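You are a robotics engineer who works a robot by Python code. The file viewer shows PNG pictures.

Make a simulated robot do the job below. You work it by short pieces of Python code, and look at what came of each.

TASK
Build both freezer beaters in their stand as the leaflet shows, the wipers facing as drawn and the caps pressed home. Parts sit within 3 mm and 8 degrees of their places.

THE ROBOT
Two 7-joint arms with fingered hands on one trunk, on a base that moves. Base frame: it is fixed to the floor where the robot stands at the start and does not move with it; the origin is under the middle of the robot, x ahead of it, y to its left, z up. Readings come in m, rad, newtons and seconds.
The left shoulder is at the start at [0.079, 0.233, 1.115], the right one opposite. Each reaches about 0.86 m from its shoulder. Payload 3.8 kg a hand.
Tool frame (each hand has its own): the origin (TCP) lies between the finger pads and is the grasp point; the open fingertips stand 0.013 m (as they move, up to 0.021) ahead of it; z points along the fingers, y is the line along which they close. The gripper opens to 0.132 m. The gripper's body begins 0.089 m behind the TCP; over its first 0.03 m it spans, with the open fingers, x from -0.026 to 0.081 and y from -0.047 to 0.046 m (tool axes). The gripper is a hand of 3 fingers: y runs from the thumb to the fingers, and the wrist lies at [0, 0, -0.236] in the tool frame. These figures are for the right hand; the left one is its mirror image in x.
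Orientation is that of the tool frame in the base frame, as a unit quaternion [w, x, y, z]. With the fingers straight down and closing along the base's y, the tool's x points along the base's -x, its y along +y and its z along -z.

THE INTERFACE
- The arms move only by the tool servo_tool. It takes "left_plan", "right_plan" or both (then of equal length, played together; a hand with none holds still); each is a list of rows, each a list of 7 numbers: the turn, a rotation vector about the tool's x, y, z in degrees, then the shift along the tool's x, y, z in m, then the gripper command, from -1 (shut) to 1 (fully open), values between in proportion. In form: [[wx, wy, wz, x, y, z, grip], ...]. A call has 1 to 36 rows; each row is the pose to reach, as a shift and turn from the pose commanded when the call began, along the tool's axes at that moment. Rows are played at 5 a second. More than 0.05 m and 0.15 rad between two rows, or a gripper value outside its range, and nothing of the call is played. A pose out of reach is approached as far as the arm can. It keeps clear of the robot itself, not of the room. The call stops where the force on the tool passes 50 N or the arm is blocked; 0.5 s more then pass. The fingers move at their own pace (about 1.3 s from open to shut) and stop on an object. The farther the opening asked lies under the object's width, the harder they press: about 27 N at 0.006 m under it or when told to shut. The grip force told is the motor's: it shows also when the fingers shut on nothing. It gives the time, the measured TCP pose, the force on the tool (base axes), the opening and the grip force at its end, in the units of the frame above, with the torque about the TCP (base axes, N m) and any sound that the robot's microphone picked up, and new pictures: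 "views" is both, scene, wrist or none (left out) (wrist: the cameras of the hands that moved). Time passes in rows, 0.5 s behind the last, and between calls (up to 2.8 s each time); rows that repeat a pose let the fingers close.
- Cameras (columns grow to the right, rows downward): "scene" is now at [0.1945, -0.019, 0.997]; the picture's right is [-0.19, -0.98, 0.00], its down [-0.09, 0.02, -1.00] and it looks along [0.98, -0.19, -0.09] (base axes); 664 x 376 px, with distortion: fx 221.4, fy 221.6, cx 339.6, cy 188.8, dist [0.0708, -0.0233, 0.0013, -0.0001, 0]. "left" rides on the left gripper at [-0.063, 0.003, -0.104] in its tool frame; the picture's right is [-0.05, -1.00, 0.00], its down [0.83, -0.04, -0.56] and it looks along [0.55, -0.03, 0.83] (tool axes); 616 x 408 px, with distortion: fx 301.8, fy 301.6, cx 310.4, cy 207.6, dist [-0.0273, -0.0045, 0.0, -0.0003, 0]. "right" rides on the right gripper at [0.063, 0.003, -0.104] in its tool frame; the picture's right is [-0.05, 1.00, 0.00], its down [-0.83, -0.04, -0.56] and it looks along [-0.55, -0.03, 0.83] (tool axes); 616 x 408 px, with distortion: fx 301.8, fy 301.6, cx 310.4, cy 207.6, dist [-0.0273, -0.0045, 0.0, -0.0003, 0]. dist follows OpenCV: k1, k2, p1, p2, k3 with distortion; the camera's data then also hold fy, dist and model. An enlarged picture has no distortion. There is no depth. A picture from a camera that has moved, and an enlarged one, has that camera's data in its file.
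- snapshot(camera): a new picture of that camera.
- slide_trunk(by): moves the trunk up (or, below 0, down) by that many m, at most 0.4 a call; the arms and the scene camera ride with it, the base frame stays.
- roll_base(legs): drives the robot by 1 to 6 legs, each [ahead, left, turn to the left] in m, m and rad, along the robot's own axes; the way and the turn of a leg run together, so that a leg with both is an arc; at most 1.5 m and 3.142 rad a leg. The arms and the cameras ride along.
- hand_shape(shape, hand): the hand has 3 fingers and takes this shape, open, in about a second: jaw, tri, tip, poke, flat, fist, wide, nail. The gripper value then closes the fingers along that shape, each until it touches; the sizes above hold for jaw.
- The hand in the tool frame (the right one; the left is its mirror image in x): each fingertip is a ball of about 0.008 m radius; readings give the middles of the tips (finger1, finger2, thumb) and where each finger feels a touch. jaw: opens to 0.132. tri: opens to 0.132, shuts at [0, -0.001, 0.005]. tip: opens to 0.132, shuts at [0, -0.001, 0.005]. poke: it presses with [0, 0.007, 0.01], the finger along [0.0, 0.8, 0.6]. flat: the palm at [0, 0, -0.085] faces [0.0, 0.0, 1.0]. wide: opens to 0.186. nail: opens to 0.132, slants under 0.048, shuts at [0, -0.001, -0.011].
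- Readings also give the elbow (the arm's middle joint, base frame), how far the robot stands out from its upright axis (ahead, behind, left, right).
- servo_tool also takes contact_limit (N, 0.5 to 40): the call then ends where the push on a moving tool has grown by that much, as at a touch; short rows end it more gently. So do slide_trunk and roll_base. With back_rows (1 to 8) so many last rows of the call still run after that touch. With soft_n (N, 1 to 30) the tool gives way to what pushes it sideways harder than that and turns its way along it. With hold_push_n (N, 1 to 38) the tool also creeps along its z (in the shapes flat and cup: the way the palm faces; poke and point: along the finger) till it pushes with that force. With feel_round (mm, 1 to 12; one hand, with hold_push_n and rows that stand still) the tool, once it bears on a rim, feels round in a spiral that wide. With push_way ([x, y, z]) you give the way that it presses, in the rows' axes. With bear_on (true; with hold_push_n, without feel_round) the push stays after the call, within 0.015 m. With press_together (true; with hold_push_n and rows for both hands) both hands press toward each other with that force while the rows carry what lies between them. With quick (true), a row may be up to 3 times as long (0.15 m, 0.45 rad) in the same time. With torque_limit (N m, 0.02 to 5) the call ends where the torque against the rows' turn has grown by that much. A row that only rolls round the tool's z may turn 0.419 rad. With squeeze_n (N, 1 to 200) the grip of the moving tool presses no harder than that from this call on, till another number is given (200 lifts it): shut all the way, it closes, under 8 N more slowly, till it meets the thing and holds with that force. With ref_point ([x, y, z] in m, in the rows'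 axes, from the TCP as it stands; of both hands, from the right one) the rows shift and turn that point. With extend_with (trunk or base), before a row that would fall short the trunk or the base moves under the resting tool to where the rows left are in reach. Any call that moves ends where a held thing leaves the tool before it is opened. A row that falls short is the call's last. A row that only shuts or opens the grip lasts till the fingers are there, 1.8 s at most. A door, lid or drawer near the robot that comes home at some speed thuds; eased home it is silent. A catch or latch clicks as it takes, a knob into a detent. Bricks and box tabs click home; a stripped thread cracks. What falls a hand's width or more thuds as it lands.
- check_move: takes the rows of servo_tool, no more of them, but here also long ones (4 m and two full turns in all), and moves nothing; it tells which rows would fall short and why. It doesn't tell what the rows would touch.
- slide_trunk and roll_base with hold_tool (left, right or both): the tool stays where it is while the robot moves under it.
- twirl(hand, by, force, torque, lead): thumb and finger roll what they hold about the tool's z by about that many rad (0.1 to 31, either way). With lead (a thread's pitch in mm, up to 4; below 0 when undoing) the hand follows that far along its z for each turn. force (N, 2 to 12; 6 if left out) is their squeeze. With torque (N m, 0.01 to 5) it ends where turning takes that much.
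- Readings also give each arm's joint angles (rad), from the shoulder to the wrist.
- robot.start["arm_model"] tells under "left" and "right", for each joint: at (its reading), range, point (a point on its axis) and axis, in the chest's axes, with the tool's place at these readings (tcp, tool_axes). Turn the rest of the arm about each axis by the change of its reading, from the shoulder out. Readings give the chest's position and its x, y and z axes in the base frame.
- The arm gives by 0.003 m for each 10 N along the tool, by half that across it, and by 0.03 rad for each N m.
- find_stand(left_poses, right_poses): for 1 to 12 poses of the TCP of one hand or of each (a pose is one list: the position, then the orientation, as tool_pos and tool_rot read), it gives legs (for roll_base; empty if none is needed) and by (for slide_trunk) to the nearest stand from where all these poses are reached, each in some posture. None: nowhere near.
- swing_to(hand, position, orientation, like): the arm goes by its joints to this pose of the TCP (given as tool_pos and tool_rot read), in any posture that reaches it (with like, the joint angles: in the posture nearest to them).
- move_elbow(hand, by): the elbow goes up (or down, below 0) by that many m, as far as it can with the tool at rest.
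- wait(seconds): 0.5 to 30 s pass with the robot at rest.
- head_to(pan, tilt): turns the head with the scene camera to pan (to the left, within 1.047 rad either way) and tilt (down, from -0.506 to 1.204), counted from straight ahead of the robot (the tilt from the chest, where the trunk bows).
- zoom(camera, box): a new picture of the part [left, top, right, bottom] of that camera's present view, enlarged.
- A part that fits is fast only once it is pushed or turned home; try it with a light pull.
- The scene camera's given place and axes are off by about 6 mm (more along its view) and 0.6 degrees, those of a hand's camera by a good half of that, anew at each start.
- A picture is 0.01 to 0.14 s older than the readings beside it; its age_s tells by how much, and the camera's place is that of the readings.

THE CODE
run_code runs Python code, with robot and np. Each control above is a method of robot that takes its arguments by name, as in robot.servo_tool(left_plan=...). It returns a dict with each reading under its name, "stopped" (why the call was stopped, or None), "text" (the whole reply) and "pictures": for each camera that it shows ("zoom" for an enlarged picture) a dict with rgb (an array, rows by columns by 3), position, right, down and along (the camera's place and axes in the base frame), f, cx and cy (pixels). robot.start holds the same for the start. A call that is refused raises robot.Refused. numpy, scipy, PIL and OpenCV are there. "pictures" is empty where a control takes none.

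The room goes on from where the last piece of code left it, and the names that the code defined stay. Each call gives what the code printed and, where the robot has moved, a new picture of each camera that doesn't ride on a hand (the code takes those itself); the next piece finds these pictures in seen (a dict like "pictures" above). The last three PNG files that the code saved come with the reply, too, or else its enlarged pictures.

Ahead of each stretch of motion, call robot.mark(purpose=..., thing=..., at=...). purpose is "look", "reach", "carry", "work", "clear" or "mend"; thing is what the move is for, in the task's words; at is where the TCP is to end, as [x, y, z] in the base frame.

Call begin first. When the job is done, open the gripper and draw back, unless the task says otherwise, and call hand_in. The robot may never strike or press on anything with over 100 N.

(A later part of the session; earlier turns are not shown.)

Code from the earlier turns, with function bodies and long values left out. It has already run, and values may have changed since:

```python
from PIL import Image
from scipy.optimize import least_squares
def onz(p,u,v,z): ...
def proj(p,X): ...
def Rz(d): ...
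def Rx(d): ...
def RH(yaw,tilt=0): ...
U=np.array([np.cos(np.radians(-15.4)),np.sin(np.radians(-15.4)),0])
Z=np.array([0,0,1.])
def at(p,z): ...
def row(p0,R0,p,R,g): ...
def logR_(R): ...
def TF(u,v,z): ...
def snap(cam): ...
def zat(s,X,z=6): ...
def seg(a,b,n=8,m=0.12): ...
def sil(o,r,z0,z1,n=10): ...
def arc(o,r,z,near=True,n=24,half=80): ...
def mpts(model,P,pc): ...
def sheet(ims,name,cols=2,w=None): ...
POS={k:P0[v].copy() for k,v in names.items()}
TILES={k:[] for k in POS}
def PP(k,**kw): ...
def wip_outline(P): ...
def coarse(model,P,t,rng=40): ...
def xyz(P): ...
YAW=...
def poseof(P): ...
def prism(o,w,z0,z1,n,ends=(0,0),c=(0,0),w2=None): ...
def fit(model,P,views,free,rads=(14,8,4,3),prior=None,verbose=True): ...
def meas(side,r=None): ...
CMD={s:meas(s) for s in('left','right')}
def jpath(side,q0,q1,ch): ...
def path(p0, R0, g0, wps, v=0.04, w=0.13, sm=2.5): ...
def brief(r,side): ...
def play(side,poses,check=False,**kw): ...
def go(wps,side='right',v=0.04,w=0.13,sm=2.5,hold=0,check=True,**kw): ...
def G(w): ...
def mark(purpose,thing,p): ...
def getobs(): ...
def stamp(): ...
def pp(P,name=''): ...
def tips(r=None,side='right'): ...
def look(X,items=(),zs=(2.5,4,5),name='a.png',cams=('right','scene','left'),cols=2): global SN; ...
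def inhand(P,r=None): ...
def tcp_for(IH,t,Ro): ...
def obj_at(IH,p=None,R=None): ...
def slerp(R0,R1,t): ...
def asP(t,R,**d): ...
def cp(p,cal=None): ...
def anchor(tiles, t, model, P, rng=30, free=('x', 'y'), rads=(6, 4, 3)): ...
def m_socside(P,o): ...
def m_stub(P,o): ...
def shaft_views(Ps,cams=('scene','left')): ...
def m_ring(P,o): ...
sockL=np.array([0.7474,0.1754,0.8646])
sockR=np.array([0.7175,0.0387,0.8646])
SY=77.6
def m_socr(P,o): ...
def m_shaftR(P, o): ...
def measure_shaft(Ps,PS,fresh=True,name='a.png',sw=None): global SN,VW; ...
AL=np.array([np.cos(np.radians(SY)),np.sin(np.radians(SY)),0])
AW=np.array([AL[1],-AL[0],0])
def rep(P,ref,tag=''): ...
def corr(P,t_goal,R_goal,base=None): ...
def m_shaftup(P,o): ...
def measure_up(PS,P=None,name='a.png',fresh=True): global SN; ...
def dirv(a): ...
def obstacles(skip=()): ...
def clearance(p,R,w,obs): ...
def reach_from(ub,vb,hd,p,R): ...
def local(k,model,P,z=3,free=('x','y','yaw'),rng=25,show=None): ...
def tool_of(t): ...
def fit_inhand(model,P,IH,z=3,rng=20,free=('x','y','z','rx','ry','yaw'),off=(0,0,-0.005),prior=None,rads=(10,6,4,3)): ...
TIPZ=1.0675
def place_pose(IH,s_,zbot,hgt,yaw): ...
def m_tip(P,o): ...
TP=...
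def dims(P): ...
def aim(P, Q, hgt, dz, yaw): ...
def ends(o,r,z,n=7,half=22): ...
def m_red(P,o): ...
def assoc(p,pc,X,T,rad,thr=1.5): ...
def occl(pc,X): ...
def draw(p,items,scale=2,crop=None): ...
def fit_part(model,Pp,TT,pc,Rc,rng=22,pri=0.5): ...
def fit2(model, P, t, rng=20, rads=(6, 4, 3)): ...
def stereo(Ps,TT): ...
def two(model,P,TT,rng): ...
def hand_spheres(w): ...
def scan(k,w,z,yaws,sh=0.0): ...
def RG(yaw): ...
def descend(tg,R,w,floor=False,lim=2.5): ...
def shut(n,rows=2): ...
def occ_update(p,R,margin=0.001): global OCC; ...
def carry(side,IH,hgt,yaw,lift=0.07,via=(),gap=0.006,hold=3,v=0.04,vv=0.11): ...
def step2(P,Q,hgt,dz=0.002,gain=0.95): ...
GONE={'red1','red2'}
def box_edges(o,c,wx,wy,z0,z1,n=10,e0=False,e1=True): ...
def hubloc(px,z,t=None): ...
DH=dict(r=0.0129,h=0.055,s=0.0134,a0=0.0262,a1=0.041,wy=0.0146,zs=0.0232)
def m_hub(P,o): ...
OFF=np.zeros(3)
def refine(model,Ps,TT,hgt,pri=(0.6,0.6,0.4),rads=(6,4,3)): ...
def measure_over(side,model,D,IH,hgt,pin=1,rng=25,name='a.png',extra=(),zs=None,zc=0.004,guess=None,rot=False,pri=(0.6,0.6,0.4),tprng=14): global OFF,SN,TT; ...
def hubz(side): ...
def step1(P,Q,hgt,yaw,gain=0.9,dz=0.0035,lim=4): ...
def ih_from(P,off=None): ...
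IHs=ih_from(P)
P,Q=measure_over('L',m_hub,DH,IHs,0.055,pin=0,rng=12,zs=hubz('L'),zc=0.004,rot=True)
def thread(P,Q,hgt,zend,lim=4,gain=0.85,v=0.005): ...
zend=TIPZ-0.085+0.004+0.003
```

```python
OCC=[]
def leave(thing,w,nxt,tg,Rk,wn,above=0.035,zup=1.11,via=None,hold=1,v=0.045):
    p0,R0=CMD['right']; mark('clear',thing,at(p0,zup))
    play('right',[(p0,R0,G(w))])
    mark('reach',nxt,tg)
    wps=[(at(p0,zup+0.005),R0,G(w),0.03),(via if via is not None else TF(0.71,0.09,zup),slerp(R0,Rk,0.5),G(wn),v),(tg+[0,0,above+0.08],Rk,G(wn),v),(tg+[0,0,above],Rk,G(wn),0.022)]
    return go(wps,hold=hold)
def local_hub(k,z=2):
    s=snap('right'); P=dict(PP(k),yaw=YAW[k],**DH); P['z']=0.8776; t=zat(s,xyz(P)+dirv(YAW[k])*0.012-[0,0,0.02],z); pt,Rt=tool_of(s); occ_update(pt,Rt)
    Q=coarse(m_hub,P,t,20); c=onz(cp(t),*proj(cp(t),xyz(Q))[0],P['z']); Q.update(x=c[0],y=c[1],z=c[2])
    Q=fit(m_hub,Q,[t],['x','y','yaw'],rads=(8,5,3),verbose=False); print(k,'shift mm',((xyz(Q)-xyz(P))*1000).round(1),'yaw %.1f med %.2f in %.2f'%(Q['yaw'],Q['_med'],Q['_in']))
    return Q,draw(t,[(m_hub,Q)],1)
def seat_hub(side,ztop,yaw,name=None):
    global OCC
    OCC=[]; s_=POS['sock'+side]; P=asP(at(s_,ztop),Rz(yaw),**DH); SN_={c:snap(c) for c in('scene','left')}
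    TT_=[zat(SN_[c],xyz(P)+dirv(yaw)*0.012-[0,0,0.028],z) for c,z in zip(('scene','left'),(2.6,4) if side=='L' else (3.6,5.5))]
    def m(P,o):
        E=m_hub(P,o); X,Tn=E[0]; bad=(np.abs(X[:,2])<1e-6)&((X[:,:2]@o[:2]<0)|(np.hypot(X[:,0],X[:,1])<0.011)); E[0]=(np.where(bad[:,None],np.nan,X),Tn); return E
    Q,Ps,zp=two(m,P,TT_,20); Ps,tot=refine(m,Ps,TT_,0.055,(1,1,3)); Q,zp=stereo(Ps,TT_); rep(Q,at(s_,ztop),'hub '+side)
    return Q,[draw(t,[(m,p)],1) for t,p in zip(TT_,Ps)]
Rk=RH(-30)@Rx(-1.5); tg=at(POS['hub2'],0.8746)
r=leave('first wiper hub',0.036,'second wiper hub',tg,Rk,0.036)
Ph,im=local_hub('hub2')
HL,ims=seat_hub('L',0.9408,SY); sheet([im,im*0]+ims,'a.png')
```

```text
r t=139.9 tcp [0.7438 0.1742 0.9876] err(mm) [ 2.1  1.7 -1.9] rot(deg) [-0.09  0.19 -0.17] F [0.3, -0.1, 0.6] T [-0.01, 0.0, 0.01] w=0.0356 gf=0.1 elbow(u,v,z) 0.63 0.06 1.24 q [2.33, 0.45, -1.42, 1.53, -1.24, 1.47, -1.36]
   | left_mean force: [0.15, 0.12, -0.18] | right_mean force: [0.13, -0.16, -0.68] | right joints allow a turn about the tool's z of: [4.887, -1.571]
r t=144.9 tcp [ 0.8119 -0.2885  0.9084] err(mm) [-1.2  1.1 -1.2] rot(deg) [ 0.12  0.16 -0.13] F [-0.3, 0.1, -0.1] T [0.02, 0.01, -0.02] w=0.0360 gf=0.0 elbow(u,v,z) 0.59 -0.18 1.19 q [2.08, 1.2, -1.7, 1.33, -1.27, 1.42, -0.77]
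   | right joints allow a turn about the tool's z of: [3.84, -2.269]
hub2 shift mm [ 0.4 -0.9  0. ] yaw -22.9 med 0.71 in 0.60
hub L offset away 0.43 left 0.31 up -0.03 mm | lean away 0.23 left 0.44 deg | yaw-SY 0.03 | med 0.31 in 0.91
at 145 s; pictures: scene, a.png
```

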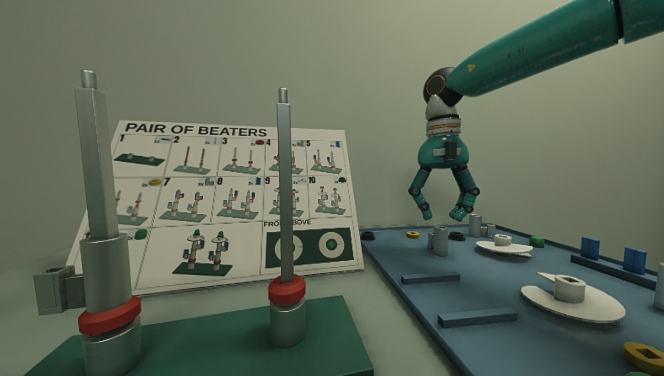

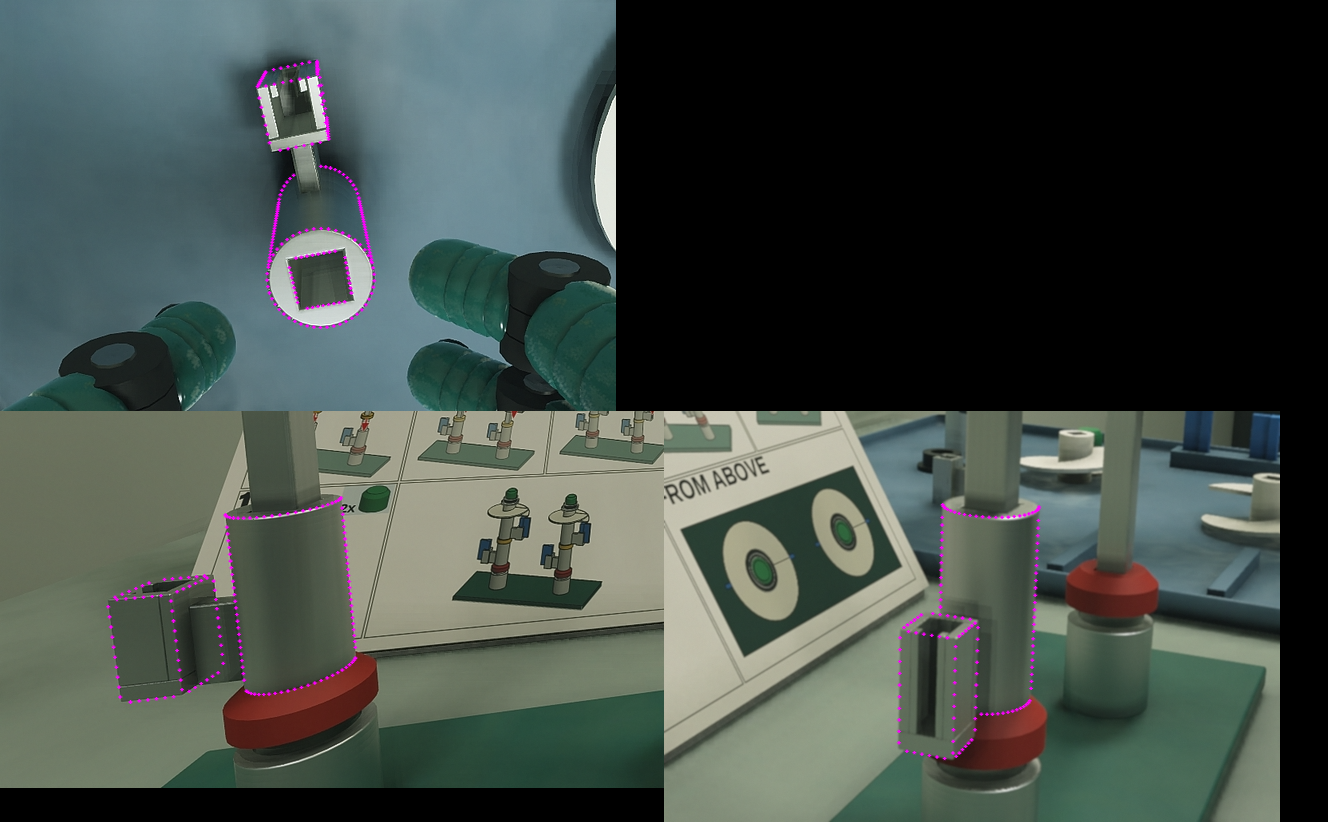

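```python
def pick_hub(Ph,Rk,yoff=0.0028):
    tg=at(xyz(Ph),0.8746)-Rk@np.array([0.0005,yoff,0])*[1,1,0]
    r=descend(tg,Rk,0.036,lim=4); assert not r['stopped']
    r=shut(22); assert 0.014<r['right_width']<0.024
    return fit_inhand(m_hub,Ph,inhand(Ph),z=1.7,rng=20,off=dirv(Ph['yaw'])*0.012-[0,0,0.02])
IH,im0=pick_hub(Ph,Rk); GONE.add('hub2')
mark('carry','second wiper hub',at(sockR,0.99))
IHc=(IH[0]-[0,0.0012,0],IH[1])
r=carry('R',IHc,0.055,SY,lift=0.075,gap=0.007)
assert not r['stopped']
IH,im=fit_inhand(m_hub,Ph,IH,z=1.7,rng=20,off=AL*0.012-[0,0,0.02])
OFF=np.zeros(3)
P,Q=measure_over('R',m_hub,DH,IH,0.055,rng=35,extra=[im0,im],zs=hubz('R'),zc=0.014,rot=True)
```

```text
r t=146.9 tcp [ 0.8126 -0.2874  0.8737] err(mm) [-1.9  0.5 -0.9] rot(deg) [ 0.12  0.16 -0.13] F [0.4, 0.0, -0.2] T [0.03, -0.01, -0.02] w=0.0360 gf=0.0 elbow(u,v,z) 0.60 -0.18 1.17 q [2.01, 1.18, -1.71, 1.34, -1.3, 1.35, -0.76]
   | right joints allow a turn about the tool's z of: [3.84, -2.269]
r t=148.4 tcp [ 0.8124 -0.2875  0.8736] err(mm) [-2.1  0.4 -1. ] rot(deg) [ 0.15  0.27 -0.27] F [-0.7, 0.3, -0.7] T [-0.03, 0.0, -0.01] w=0.0179 gf=15.5 elbow(u,v,z) 0.60 -0.19 1.17 q [2.01, 1.18, -1.71, 1.34, -1.3, 1.35, -0.76]
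   | left_mean force: [-0.01, -0.01, 0.06] | right_mean force: [-0.28, -0.27, 0.13] | right_touch: [[0.0092, 0.0131, 0.0052], [-0.0071, 0.0109, 0.0048], [0.0002, -0.0113, 0.0036]] | right joints allow a turn about the tool's z of: [3.84, -2.269]
   tips [[0.0117, 0.0184, 0.0061], [-0.0113, 0.0138, 0.0051], [-0.0001, -0.0167, 0.0039]]
in hand: pos mm [ 1.43  2.32 -4.11] change deg [0.28 0.37 0.43] axis [-0.69  1.78] med 0.46 in 0.73
r t=154.0 tcp [0.7174 0.0401 1.1245] err(mm) [ 1.3  2.5 -0.9] rot(deg) [-0.05  0.1  -0.64] F [0.7, 0.5, -2.4] T [-0.01, -0.01, -0.03] w=0.0176 gf=21.9 elbow(u,v,z) 0.61 -0.05 1.30 q [2.49, 0.83, -1.33, 1.62, -1.03, 1.75, -1.65]
   | left_mean force: [-0.06, 0.13, -0.04] | right_mean force: [-0.44, -0.05, -1.92] | right_touch: [[0.0078, 0.0133, 0.0056], [-0.007, 0.0097, 0.0052], [0.0008, -0.0113, 0.0042]] | right joints allow a turn about the tool's z of: [4.887, -1.396]
in hand: pos mm [ 1.98  2.7  -4.12] change deg [-0.41 -1.47  0.04] axis [0.78 1.37] med 0.47 in 0.79
side views turn it by [-0.57  0.86 -0.34]
tip away 0.04 left -0.03 up 0.05 ([0.98, 0.97]) | part fits [(0.36, 0.8), (0.61, 0.76)] dz views 0.26 | hand off [ 0.8  2.4 -1.1]
bottom vs shoulder: offset away 0.96 left 0.77 up 19.44 mm | lean away 0.97 left 2.28 deg | yaw-SY -0.32 | med 0.36 in 0.80
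at 154 s; pictures: scene, a.png
```

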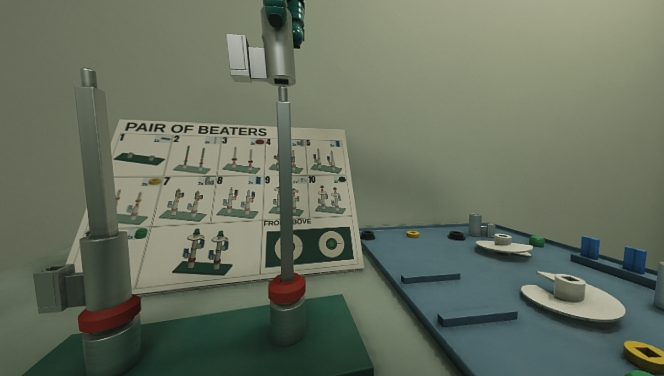

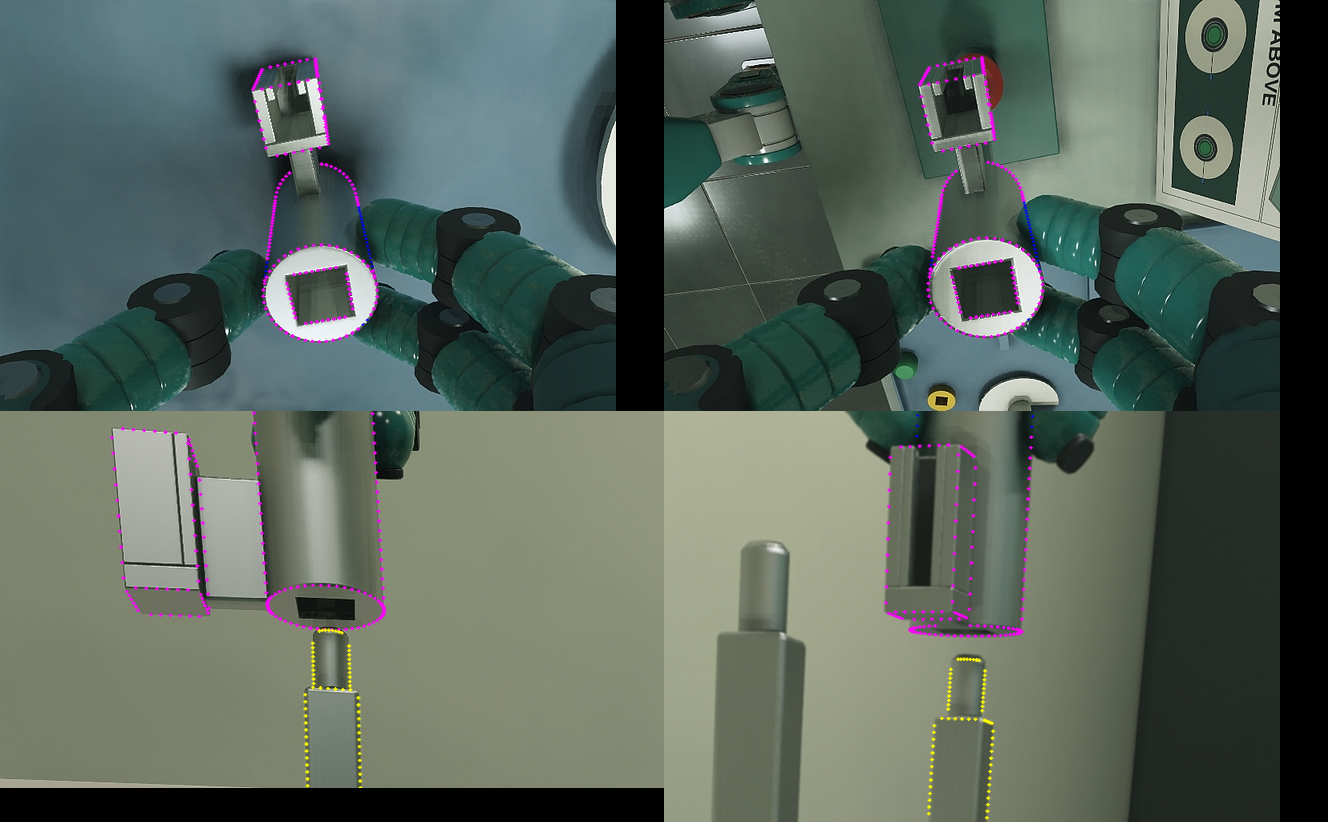

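```python
_two0=two
def two(model,P,TT,rng):
    Q,Ps,zs=_two0(model,P,TT,rng)
    if model is m_tip and P.get('pin',1)==0:
        Q['z']=P['z']; Ps=[dict(p,z=P['z']) for p in Ps]
    return Q,Ps,zs
def m_tip(P,o):
    cs,vis=prism(o,P['w'],0,0,0); E=[]; pin=P.get('pin',1)
    for i in range(4):
        if vis[i]!=vis[i-1]: E.append(seg(cs[i]+(-0.024,),cs[i]+(-0.001 if pin else -0.005,),16,0.03))
        if vis[i] and pin: E.append(seg(cs[i]+(0,),cs[(i+1)%4]+(0,),6,0.15))
    if pin: E+=sil(o,P['rp'],0.002,P['hp']-0.0015,10)
    if pin==1: E+=[arc(o,P['rp']-0.0005,P['hp'],o[2]<P['hp'],8,50)]
    return E
TP['L']['z']=TP['R']['z']=1.054
IHs=ih_from(P)
r=step1(P,Q,0.055,SY,dz=0.003)
P,Q=measure_over('R',m_hub,DH,IHs,0.055,pin=0,rng=20,zs=hubz('R'),zc=0.004,rot=True,tprng=8)
```

```text
r t=156.4 tcp [0.7154 0.0357 1.1062] err(mm) [ 1.6  0.4 -2.6] rot(deg) [-0.23  0.33 -0.53] F [0.5, -0.9, -2.7] T [-0.05, -0.01, 0.03] w=0.0176 gf=22.0 elbow(u,v,z) 0.61 -0.07 1.29 q [2.45, 0.87, -1.32, 1.7, -1.06, 1.69, -1.63]
   | right_touch: [[0.0087, 0.0123, 0.0048], [-0.0065, 0.0111, 0.0048], [0.0004, -0.0117, 0.0041]] | right joints allow a turn about the tool's z of: [4.887, -1.396]
side views turn it by [-0.34  0.01  0.01]
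tip away 2779.02 left 26.34 up 0.00 ([nan, nan]) | part fits [(0.36, 0.82), (0.56, 0.76)] dz views 0.12 | hand off [ 0.8  1.5 -1.7]
bottom vs shoulder: offset away -2778.70 left -27.55 up 2.32 mm | lean away -0.07 left 0.33 deg | yaw-SY -0.00 | med 0.36 in 0.82
at 156 s; pictures: scene, a.png
```

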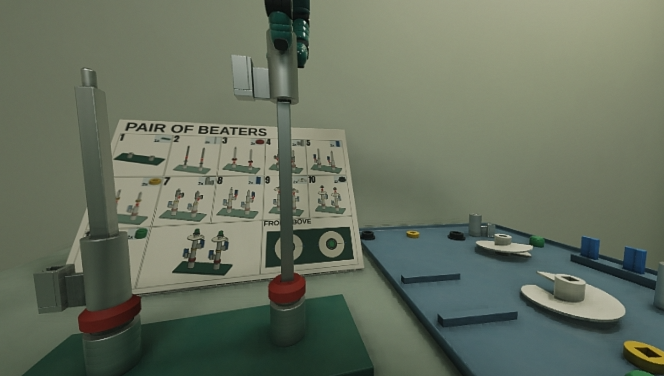

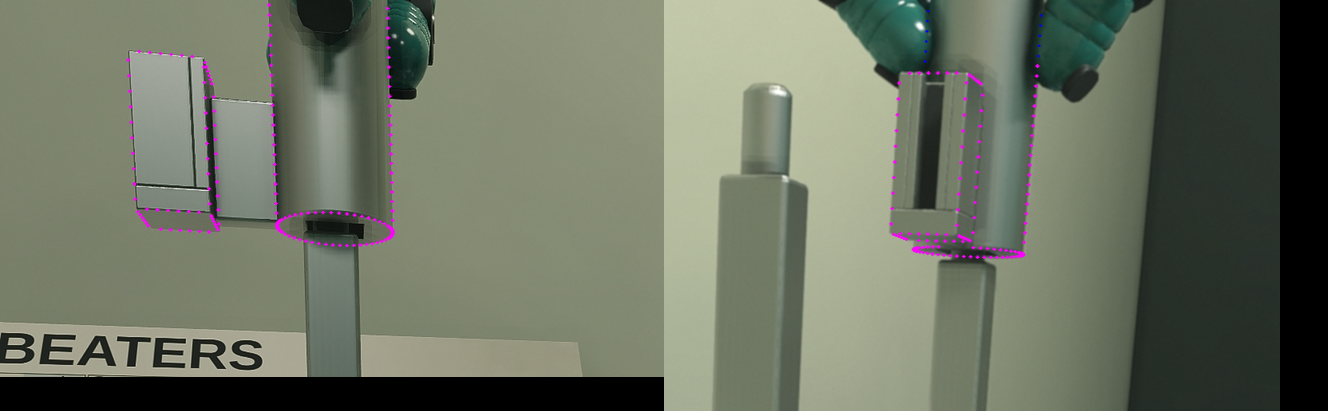

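```python
def fit2(model,P,t,rng=20,rads=(6,4,3)):
    o=cp(t)['position']; d=xyz(P)-o; d[2]=0; d/=np.linalg.norm(d); e=np.cross(d,Z)
    Q=coarse(model,P,t,rng) if rng else dict(P)
    c=xyz(Q); r_=c-o; c=o+r_*((xyz(P)-o)@d)/(r_@d); Q.update(x=c[0],y=c[1],z=c[2]); pc=cp(t)
    lock=model is m_tip and P.get('pin',1)==0
    if lock: Q['z']=P['z']
    for rad in rads:
        X,T=mpts(model,Q,pc); u,n,ok=assoc(t,pc,X,T,rad); X=X[ok];u=u[ok];n=n[ok]; zz=Z*(0 if lock else 1)
        s=least_squares(lambda x:np.r_[((proj(pc,X+(x[0]*e+x[1]*zz)*0.001)-u)*n).sum(1),0.3*x],np.zeros(2),loss='cauchy',f_scale=max(rad/4,0.8))
        c=xyz(Q)+(s.x[0]*e+s.x[1]*zz)*0.001; Q.update(x=c[0],y=c[1],z=c[2])
    Q.update(_med=float(np.median(np.abs(s.fun))),_in=float(np.mean(np.abs(s.fun)<1.2)),_n=len(s.fun)); return Q
IHs=ih_from(P)
P,Q=measure_over('R',m_hub,DH,IHs,0.055,pin=0,rng=10,zs=hubz('R'),zc=0.004,rot=True,tprng=8)
```

```text
side views turn it by [0.   0.04 0.01]
tip away 0.01 left -0.06 up 0.00 ([0.59, 1.0]) | part fits [(0.36, 0.83), (0.54, 0.76)] dz views 0.11 | hand off [ 0.8  1.5 -1.7]
bottom vs shoulder: offset away 0.30 left -1.16 up 2.32 mm | lean away 0.01 left 0.34 deg | yaw-SY 0.01 | med 0.36 in 0.83
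at 156 s; pictures: a.png
```

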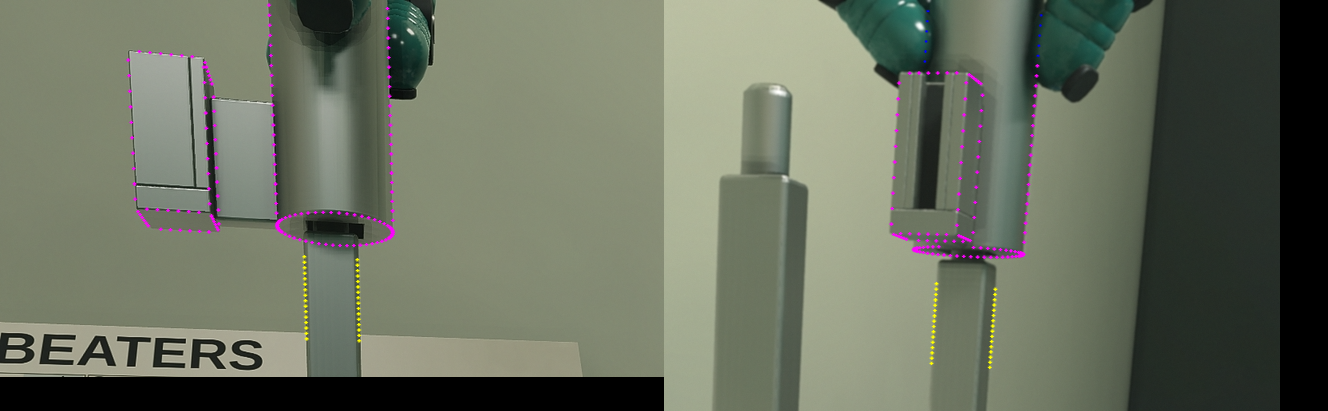

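```python
def off_of(P,Q,hgt):
    t,R=poseof(P); e=t-R[:,2]*hgt-xyz(Q); return np.array([e@AW,e@AL,e[2]])*1000
def centre(side,model,D,P,Q,hgt,tol=0.62,**kw):
    for i in range(3):
        e=off_of(P,Q,hgt)
        if np.abs(e[:2]).max()<tol: break
        assert np.abs(e[:2]).max()<3.5
        IHs=ih_from(P); step2(P,Q,hgt,dz=min(max(e[2]-0.8,1.8),2.6)*0.001 if e[2]>1.8 else e[2]*0.001,gain=0.78)
        P,Q=measure_over(side,model,D,IHs,hgt,pin=0,rng=10,tprng=8,**kw)
    return P,Q
P,Q=centre('R',m_hub,DH,P,Q,0.055,zs=hubz('R'),zc=0.004,rot=True)
if np.abs(off_of(P,Q,0.055)[:2]).max()<0.62: r=thread(P,Q,0.055,zend,lim=5)
```

```text
r t=157.5 tcp [0.7159 0.037  1.1058] err(mm) [ 2.1  0.8 -2.4] rot(deg) [-0.23  0.33 -0.53] F [-0.3, 0.5, -2.7] T [-0.02, -0.01, -0.01] w=0.0176 gf=22.0 elbow(u,v,z) 0.61 -0.07 1.28 q [2.45, 0.87, -1.32, 1.7, -1.06, 1.69, -1.63]
   | right_touch: [[0.0091, 0.0135, 0.0055], [-0.0072, 0.0103, 0.0042], [0.0013, -0.011, 0.0043]] | right joints allow a turn about the tool's z of: [4.887, -1.396]
side views turn it by [-0.06 -0.1   0.01]
tip away 0.03 left 0.05 up 0.00 ([0.68, 1.0]) | part fits [(0.37, 0.79), (0.63, 0.74)] dz views 0.36 | hand off [ 0.9  1.5 -2. ]
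bottom vs shoulder: offset away 0.25 left -0.46 up 1.57 mm | lean away -0.12 left 0.38 deg | yaw-SY 0.02 | med 0.37 in 0.79
r t=163.9 tcp [0.7153 0.0389 0.9896] err(mm) [1.7 2.2 0.1] rot(deg) [-0.23  0.33 -0.53] F [1.2, -0.6, -1.6] T [0.0, 0.01, -0.03] w=0.0172 gf=22.4 elbow(u,v,z) 0.63 -0.07 1.24 q [2.27, 0.86, -1.42, 1.9, -1.24, 1.47, -1.53]
   | right_touch: [[0.0088, 0.0125, 0.0054], [-0.0063, 0.0102, 0.0051], [0.0009, -0.0109, 0.0038]] | right joints allow a turn about the tool's z of: [4.887, -1.396]
went down 118.7 of 118.7 mm
at 164 s; pictures: scene, a.png
```

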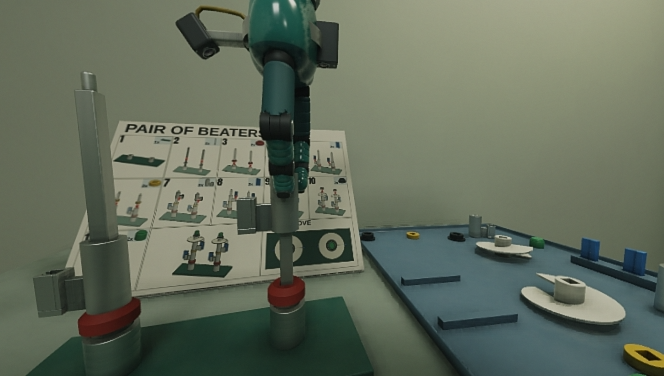

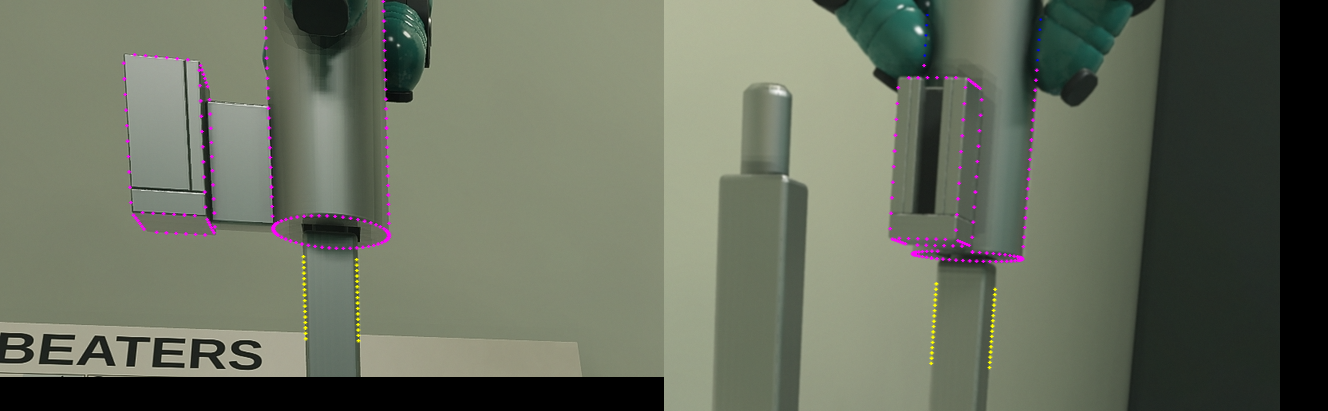

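```python
OCC=[]; SN={c:snap(c) for c in('scene','left')}; pc,Rc=CMD['right']; pc=pc+OFF
gS=np.array([[x,0,z] for x in np.arange(-0.06,0.101,0.01) for z in np.arange(-0.07,-0.15,-0.01)])@Rc.T+pc
g0=np.array([[0,0,z] for z in np.arange(-0.07,-0.15,-0.01)]+[[x,0,-0.1] for x in np.arange(-0.06,0.101,0.01)])@Rc.T+pc
gL=np.array([[0.068,y,z] for y in np.arange(-0.05,0.051,0.01) for z in np.arange(-0.07,-0.15,-0.01)])@Rc.T+pc
gL0=np.array([[0.068,0,z] for z in np.arange(-0.07,-0.15,-0.01)]+[[0.068,y,-0.1] for y in np.arange(-0.05,0.051,0.01)])@Rc.T+pc
tS=zat(SN['scene'],pc+Rc@[0.02,0,-0.11],3); tL=zat(SN['left'],pc+Rc@[0.02,0,-0.11],4)
Image.fromarray(draw(tS,[(None,gS),(None,g0)],2)).save('a.png'); Image.fromarray(draw(tL,[(None,gL),(None,gL0)],2)).save('b.png')
# wiper in the rack
tW=[TILES['wip1'][i] for i in(0,1,2)]
def m_wip(P,o):
    H=P['h']; a=P['a']/2; b=P['b']/2; L=P['L']-a; zb=-P.get('vis',H)
    out=wip_outline(P); E=[]
    # upright edges that can be seen
    def seen(x,y):
        d=np.array([o[0]-x,o[1]-y]); d/=np.linalg.norm(d); q=np.array([x,y])+np.arange(0.0004,0.03,0.0004)[:,None]*d
        return not (((np.abs(q[:,0])<a-1e-4)&(np.abs(q[:,1])<a-1e-4))|((q[:,0]>0)&(q[:,0]<L-1e-4)&(np.abs(q[:,1])<b-1e-4))).any()
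    for i in(0,1,3,4,6,7):
        x,y=out[i]; e=seg((x,y,zb),(x,y,0),14,0.04); E.append(e if seen(x,y) else (e[0]*np.nan,e[1]))
    for z,sgn,on in((0,1,True),(-H,-1,P.get('vis',H)>=H)):
        if not on: continue
        for i,n in((0,5),(2,9),(3,2),(4,9),(6,5),(7,5)):
            p,q=out[i],out[(i+1)%8]; e=seg(p+(z,),q+(z,),n,0.18); m_=((p[0]+q[0])/2,(p[1]+q[1])/2)
            E.append(e if (sgn*(o[2]-z)>0 or seen(*m_)) else (e[0]*np.nan,e[1]))
    return E
Pw=dict(PP('wip1'),yaw=-15.5,a=0.0078,b=0.0038,L=0.022,h=0.048,vis=0.033)
Qw=fit(m_wip,Pw,tW,['x','y','z','yaw','rx','ry','a','b','L'],rads=(5,3))
sheet([draw(t,[(m_wip,Qw)],1) for t in tW],'c.png')
```

```text
Traceback (most recent call last):
  File "code93", line 27, in <module>
    Qw=fit(m_wip,Pw,tW,['x','y','z','yaw','rx','ry','a','b','L'],rads=(5,3))
  File "code25", line 36, in fit
    s=least_squares(res,np.zeros(len(free)),loss='cauchy',f_scale=max(rad/5,0.6),max_nfev=30)
  File "code25", line 32, in res
    Q=dict(P); Q.update({k:P[k]+x[i]*STEP(k) for i,k in enumerate(free)}); t,R=poseof(Q)
                           ~^^^
KeyError: 'rx'
at 164 s; pictures: a.png, b.png
```

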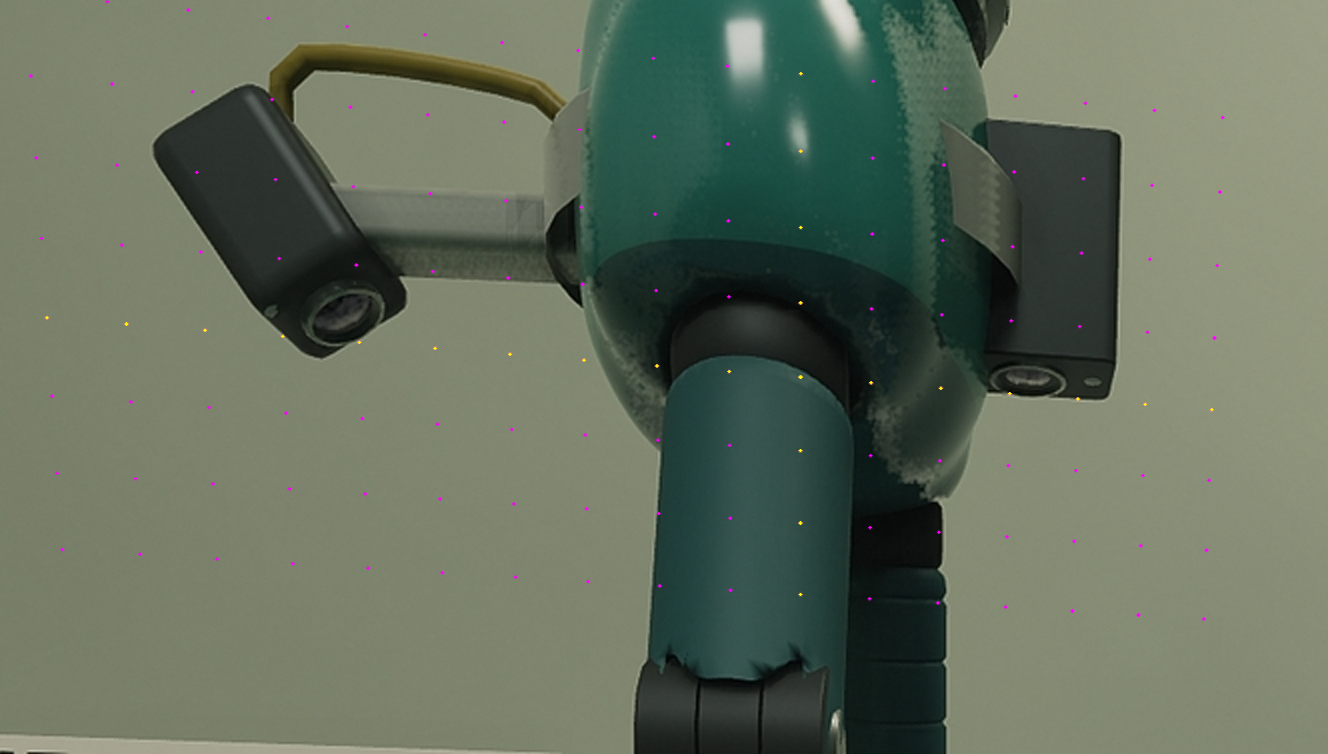

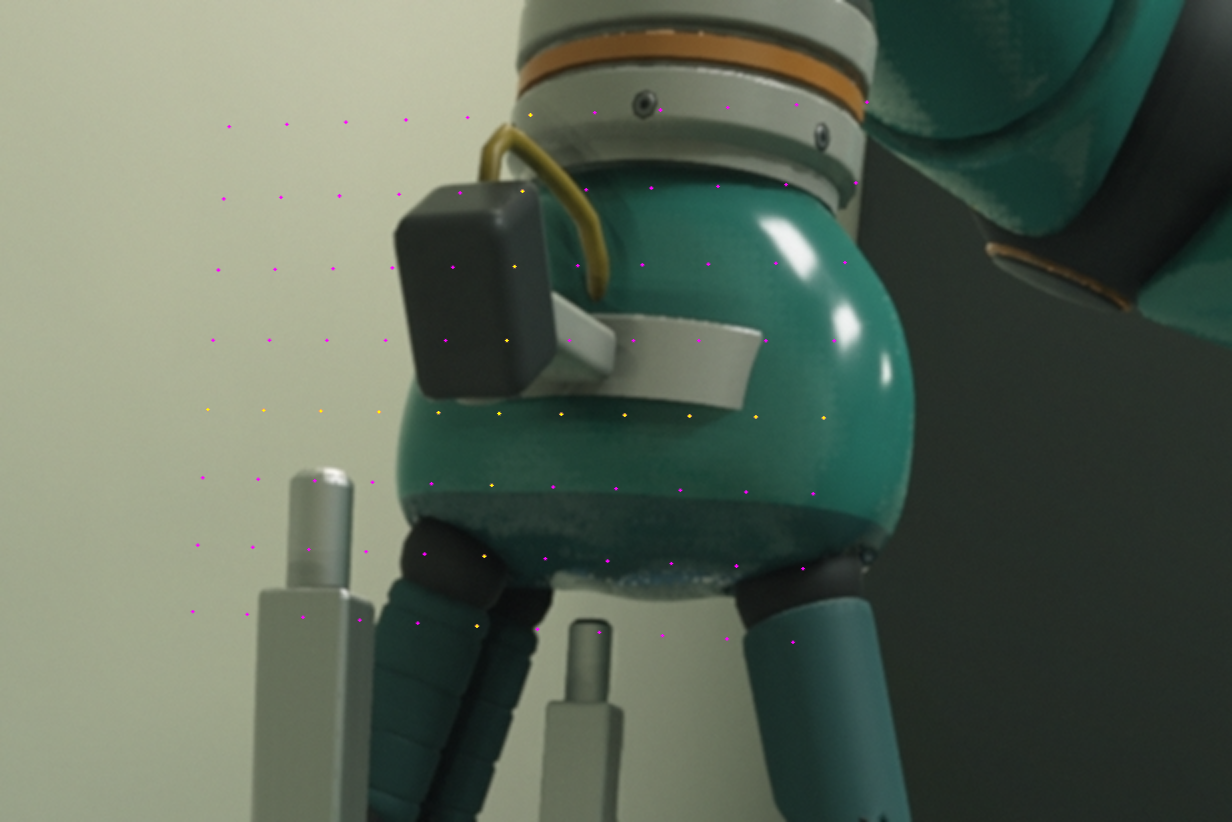

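```python
Pw=dict(PP('wip1'),yaw=-15.5,rx=0.,ry=0.,a=0.0078,b=0.0038,L=0.022,h=0.048,vis=0.033)
Qw=fit(m_wip,Pw,tW,['x','y','z','yaw','rx','ry','a','b','L'],rads=(5,3))
sheet([draw(t,[(m_wip,Qw)],1) for t in tW],'c.png')
GONE|={'hub1','hub2'}
for k in('wip1','wip2','wip3','wip4'):
    R=RH(-15.5)@Rx(-8); print(k,clearance(POS[k]+U*0.0075-R@[0,0,0.0045]-[0,0,0.006],R,0.02,obstacles([k])))
def RW(yaw): return RH(yaw)@Rx(-8)
pc,Rc=CMD['right']
for k in('wip1','wip4'):
  for side in 'LR':
    g=POS[k]+U*0.0075; s_=POS['sock'+side]+0.0412*AL
    rows=[row(pc,Rc,*x,1) for x in[(at(pc,1.11),Rc),(g+[0,0,0.1],RW(-15.5)),(g,RW(-15.5)),(g+[0,0,0.1],RW(-15.5)),(TF(0.7,0.11,1.14),RW(55)),(at(s_,1.135),RW(SY)),(at(s_,0.938),RW(SY))]]
    print(k,side,robot.check_move(right_plan=rows)['text'].split('\n')[0])
```

```text
x=0.5064 y=-0.4370 z=0.8718 yaw=-16.53 rx=1.05 ry=0.24 a=0.0075 b=0.0036 L=0.0214 h=0.0480 vis=0.0330 _med=0.47 _n=261.00 _in=0.70
wip1 (np.float64(0.007757901920749769), 'hub3')
wip2 (np.float64(0.0023337777275781024), 'hub3')
wip3 (np.float64(0.018651856817124564), 'rack')
wip4 (np.float64(0.018741716940309475), 'rack')
wip1 L every row is in reach
wip1 R every row is in reach
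wip4 L every row is in reach
wip4 R every row is in reach
at 164 s; pictures: scene, c.png
```

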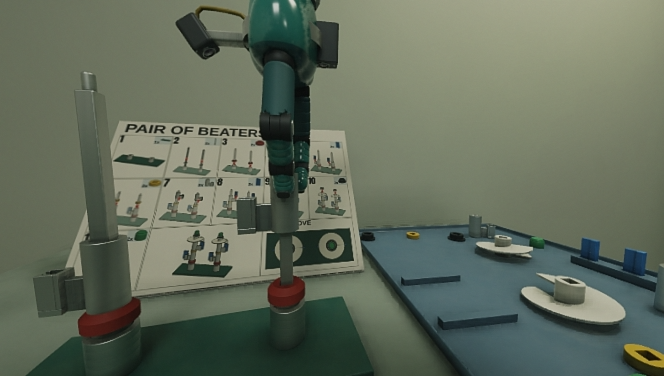

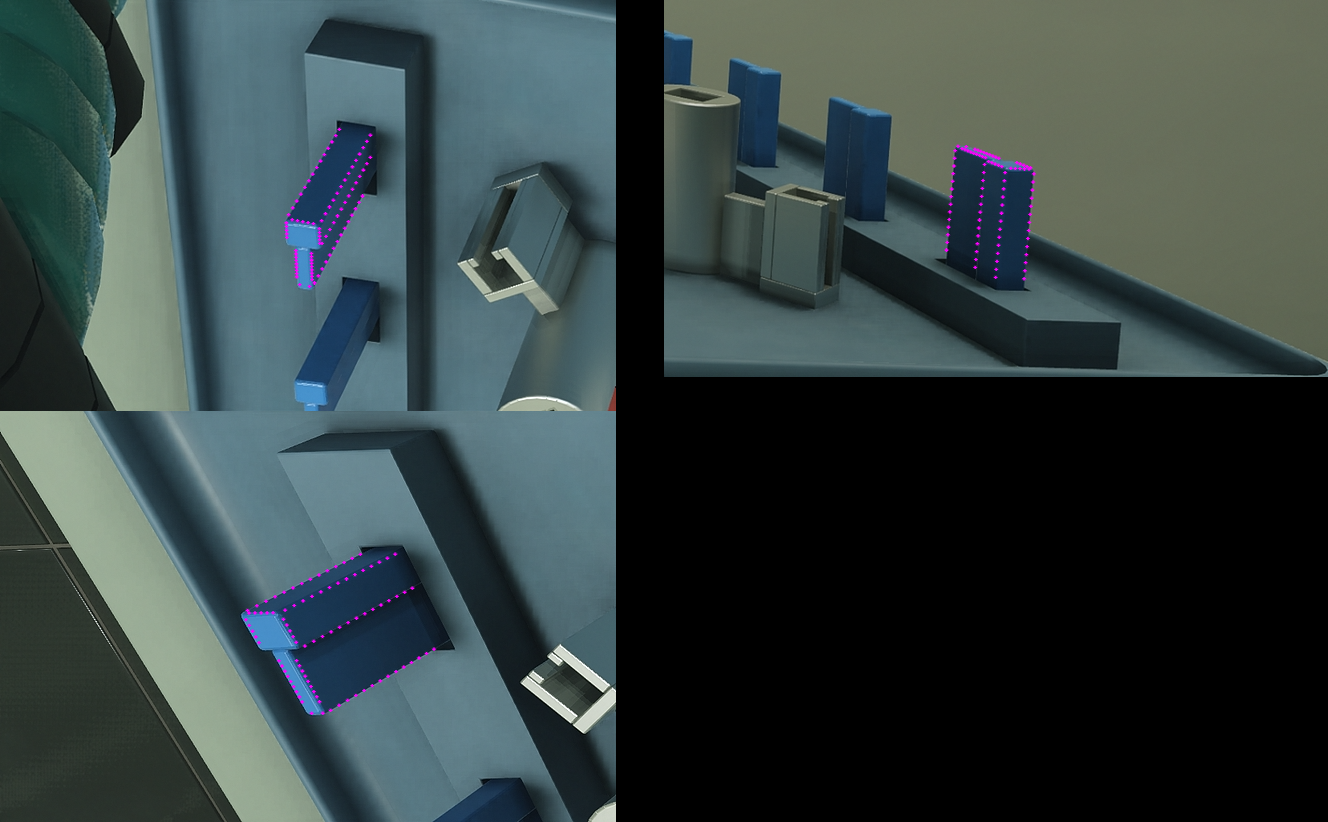

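```python
DW=dict(a=0.0076,b=0.0036,L=0.0215,h=0.048)
def RW(yaw): return RH(yaw,-2)@Rx(-8)
def wip_tg(P,Rk,xo=0.0072,yo=-0.0005,depth=0.0065):
    t,R=poseof(P); return t+R[:,0]*xo-[0,0,depth]-Rk@np.array([0,yo,0.0045])
Rk=RW(-15.5); Pw=dict(PP('wip4'),yaw=-15.5,rx=0.,ry=0.,vis=0.033,**DW); tg=wip_tg(Pw,Rk)
r=leave('second wiper hub',0.036,'first wiper',tg,Rk,0.02,above=0.03,via=TF(0.71,0.07,1.10),hold=2)
print(r['right_fingertips'])
def local_wip(Pw,z=3):
    s=snap('right'); pt,Rt=tool_of(s); occ_update(pt,Rt); t=zat(s,xyz(Pw)+U*0.007-[0,0,0.012],z)
    Q=coarse(m_wip,Pw,t,25); c=onz(cp(t),*proj(cp(t),xyz(Q))[0],Pw['z']); Q.update(x=c[0],y=c[1],z=c[2])
    Q=fit(m_wip,Q,[t],['x','y','yaw','rx','ry'],rads=(8,5,3),verbose=False,prior={'rx':0.7,'ry':0.7}); print('shift mm',((xyz(Q)-xyz(Pw))*1000).round(1),end=' '); pp(Q)
    return Q,draw(t,[(m_wip,Q)],1)
Qw,im=local_wip(Pw)
T=look(POS['wip4']+[0,0,0.01],[(None,tips())],zs=(6,6),cams=('scene','left'),name=None)
HR,ims=seat_hub('R',0.9408,SY); sheet([im,draw(T[0],[(None,tips())],1)]+ims,'a.png')
```

```text
r t=165.1 tcp [0.7153 0.039  0.9896] err(mm) [1.7 2.3 0.1] rot(deg) [-0.23  0.33 -0.53] F [-0.9, -0.3, 0.9] T [0.0, 0.0, 0.0] w=0.0362 gf=0.0 elbow(u,v,z) 0.63 -0.07 1.24 q [2.27, 0.86, -1.42, 1.9, -1.24, 1.47, -1.53]
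   | left_mean force: [0.0, 0.21, 0.11] | right_mean force: [-0.03, 0.08, -0.7] | right joints allow a turn about the tool's z of: [4.887, -1.396]
r t=170.6 tcp [ 0.6714 -0.4813  0.8984] err(mm) [-0.6  1.9 -1.2] rot(deg) [-0.03  0.02 -0.32] F [-0.6, 0.5, -0.4] T [0.01, 0.01, 0.02] w=0.0213 gf=0.0 elbow(u,v,z) 0.49 -0.27 1.18 q [1.96, 1.62, -1.72, 1.42, -1.4, 1.42, -1.36]
   | left_mean force: [-0.12, -0.11, 0.03] | right_mean force: [0.11, 0.18, -0.12] | right joints allow a turn about the tool's z of: [4.363, -1.571]
[[0.012, 0.0198, 0.0064], [-0.0125, 0.0179, 0.005], [-0.0005, -0.0188, 0.0033]]
shift mm [ 0.6 -0.9  0. ]  x=0.6655 y=-0.4823 z=0.8716 yaw=-15.69 rx=-0.24 ry=-2.42 vis=0.0330 a=0.0076 b=0.0036 L=0.0215 h=0.0480 _med=0.36 _n=93.00 _in=0.84
hub R offset away -0.49 left 2.09 up 0.00 mm | lean away -0.26 left 1.20 deg | yaw-SY 0.40 | med 0.45 in 0.84
at 171 s; pictures: scene, a.png
```

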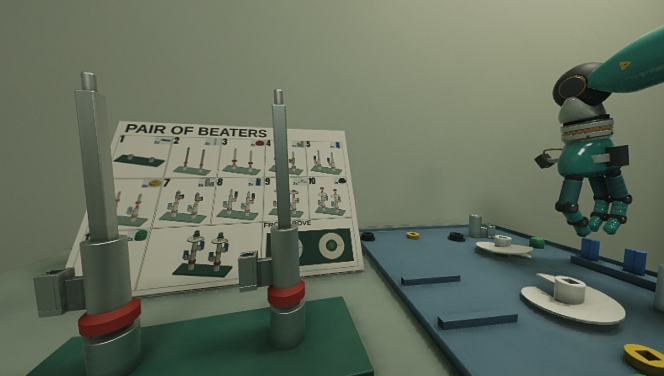

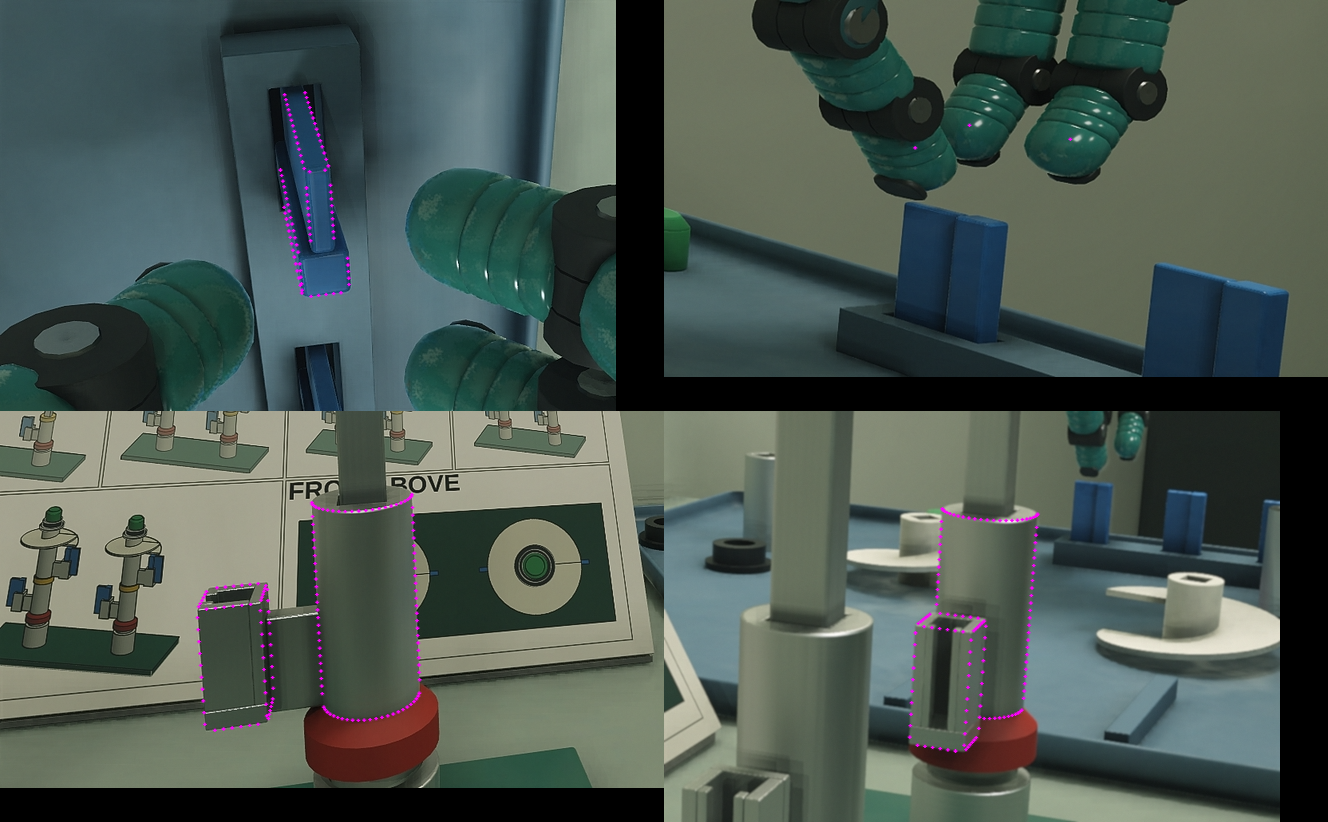

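```python
Pw=dict(Qw,rx=0.,ry=0.); tg=wip_tg(Pw,Rk,yo=0.0008)
r=descend(tg,Rk,0.02,lim=3); assert not r['stopped']
r=shut(8,rows=3)
IH,im=fit_inhand(m_wip,Pw,inhand(Pw),z=3,rng=20,off=U*0.007-[0,0,0.012],prior={'rx':2,'ry':2})
T=look(POS['wip4'],[(None,tips())],zs=(6,6),cams=('scene','left'),name=None); sheet([im]+[t['rgb'] for t in T],'a.png')
```

```text
r t=172.4 tcp [ 0.6734 -0.4832  0.8681] err(mm) [ 0.4 -0.3 -1.3] rot(deg) [-0.03  0.02 -0.32] F [0.3, -0.4, -1.0] T [-0.03, 0.01, -0.02] w=0.0213 gf=0.0 elbow(u,v,z) 0.49 -0.27 1.18 q [1.89, 1.6, -1.73, 1.41, -1.41, 1.35, -1.36]
   | right joints allow a turn about the tool's z of: [4.363, -1.571]
r t=174.1 tcp [ 0.6732 -0.4832  0.8682] err(mm) [ 0.2 -0.3 -1.2] rot(deg) [-0.03  0.02 -0.32] F [0.2, 0.3, -0.5] T [-0.01, 0.03, 0.01] w=0.0044 gf=8.1 elbow(u,v,z) 0.50 -0.28 1.18 q [1.89, 1.6, -1.73, 1.41, -1.41, 1.35, -1.36]
   | left_mean force: [0.08, 0.02, 0.1] | right_mean force: [0.25, 0.14, -0.05] | right_touch: [[0.0112, 0.0011, 0.0041], [-0.0087, 0.005, 0.0033], [-0.0006, -0.0043, 0.004]] | right joints allow a turn about the tool's z of: [4.363, -1.571]
   tips [[0.0127, 0.0068, 0.0042], [-0.012, 0.01, 0.0053], [0.0006, -0.0113, 0.0039]]
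in hand: pos mm [-3.86  2.27 -6.83] change deg [-1.55  5.99 -2.98] axis [-7.55  6.73] med 0.22 in 0.88
at 174 s; pictures: scene, a.png
```

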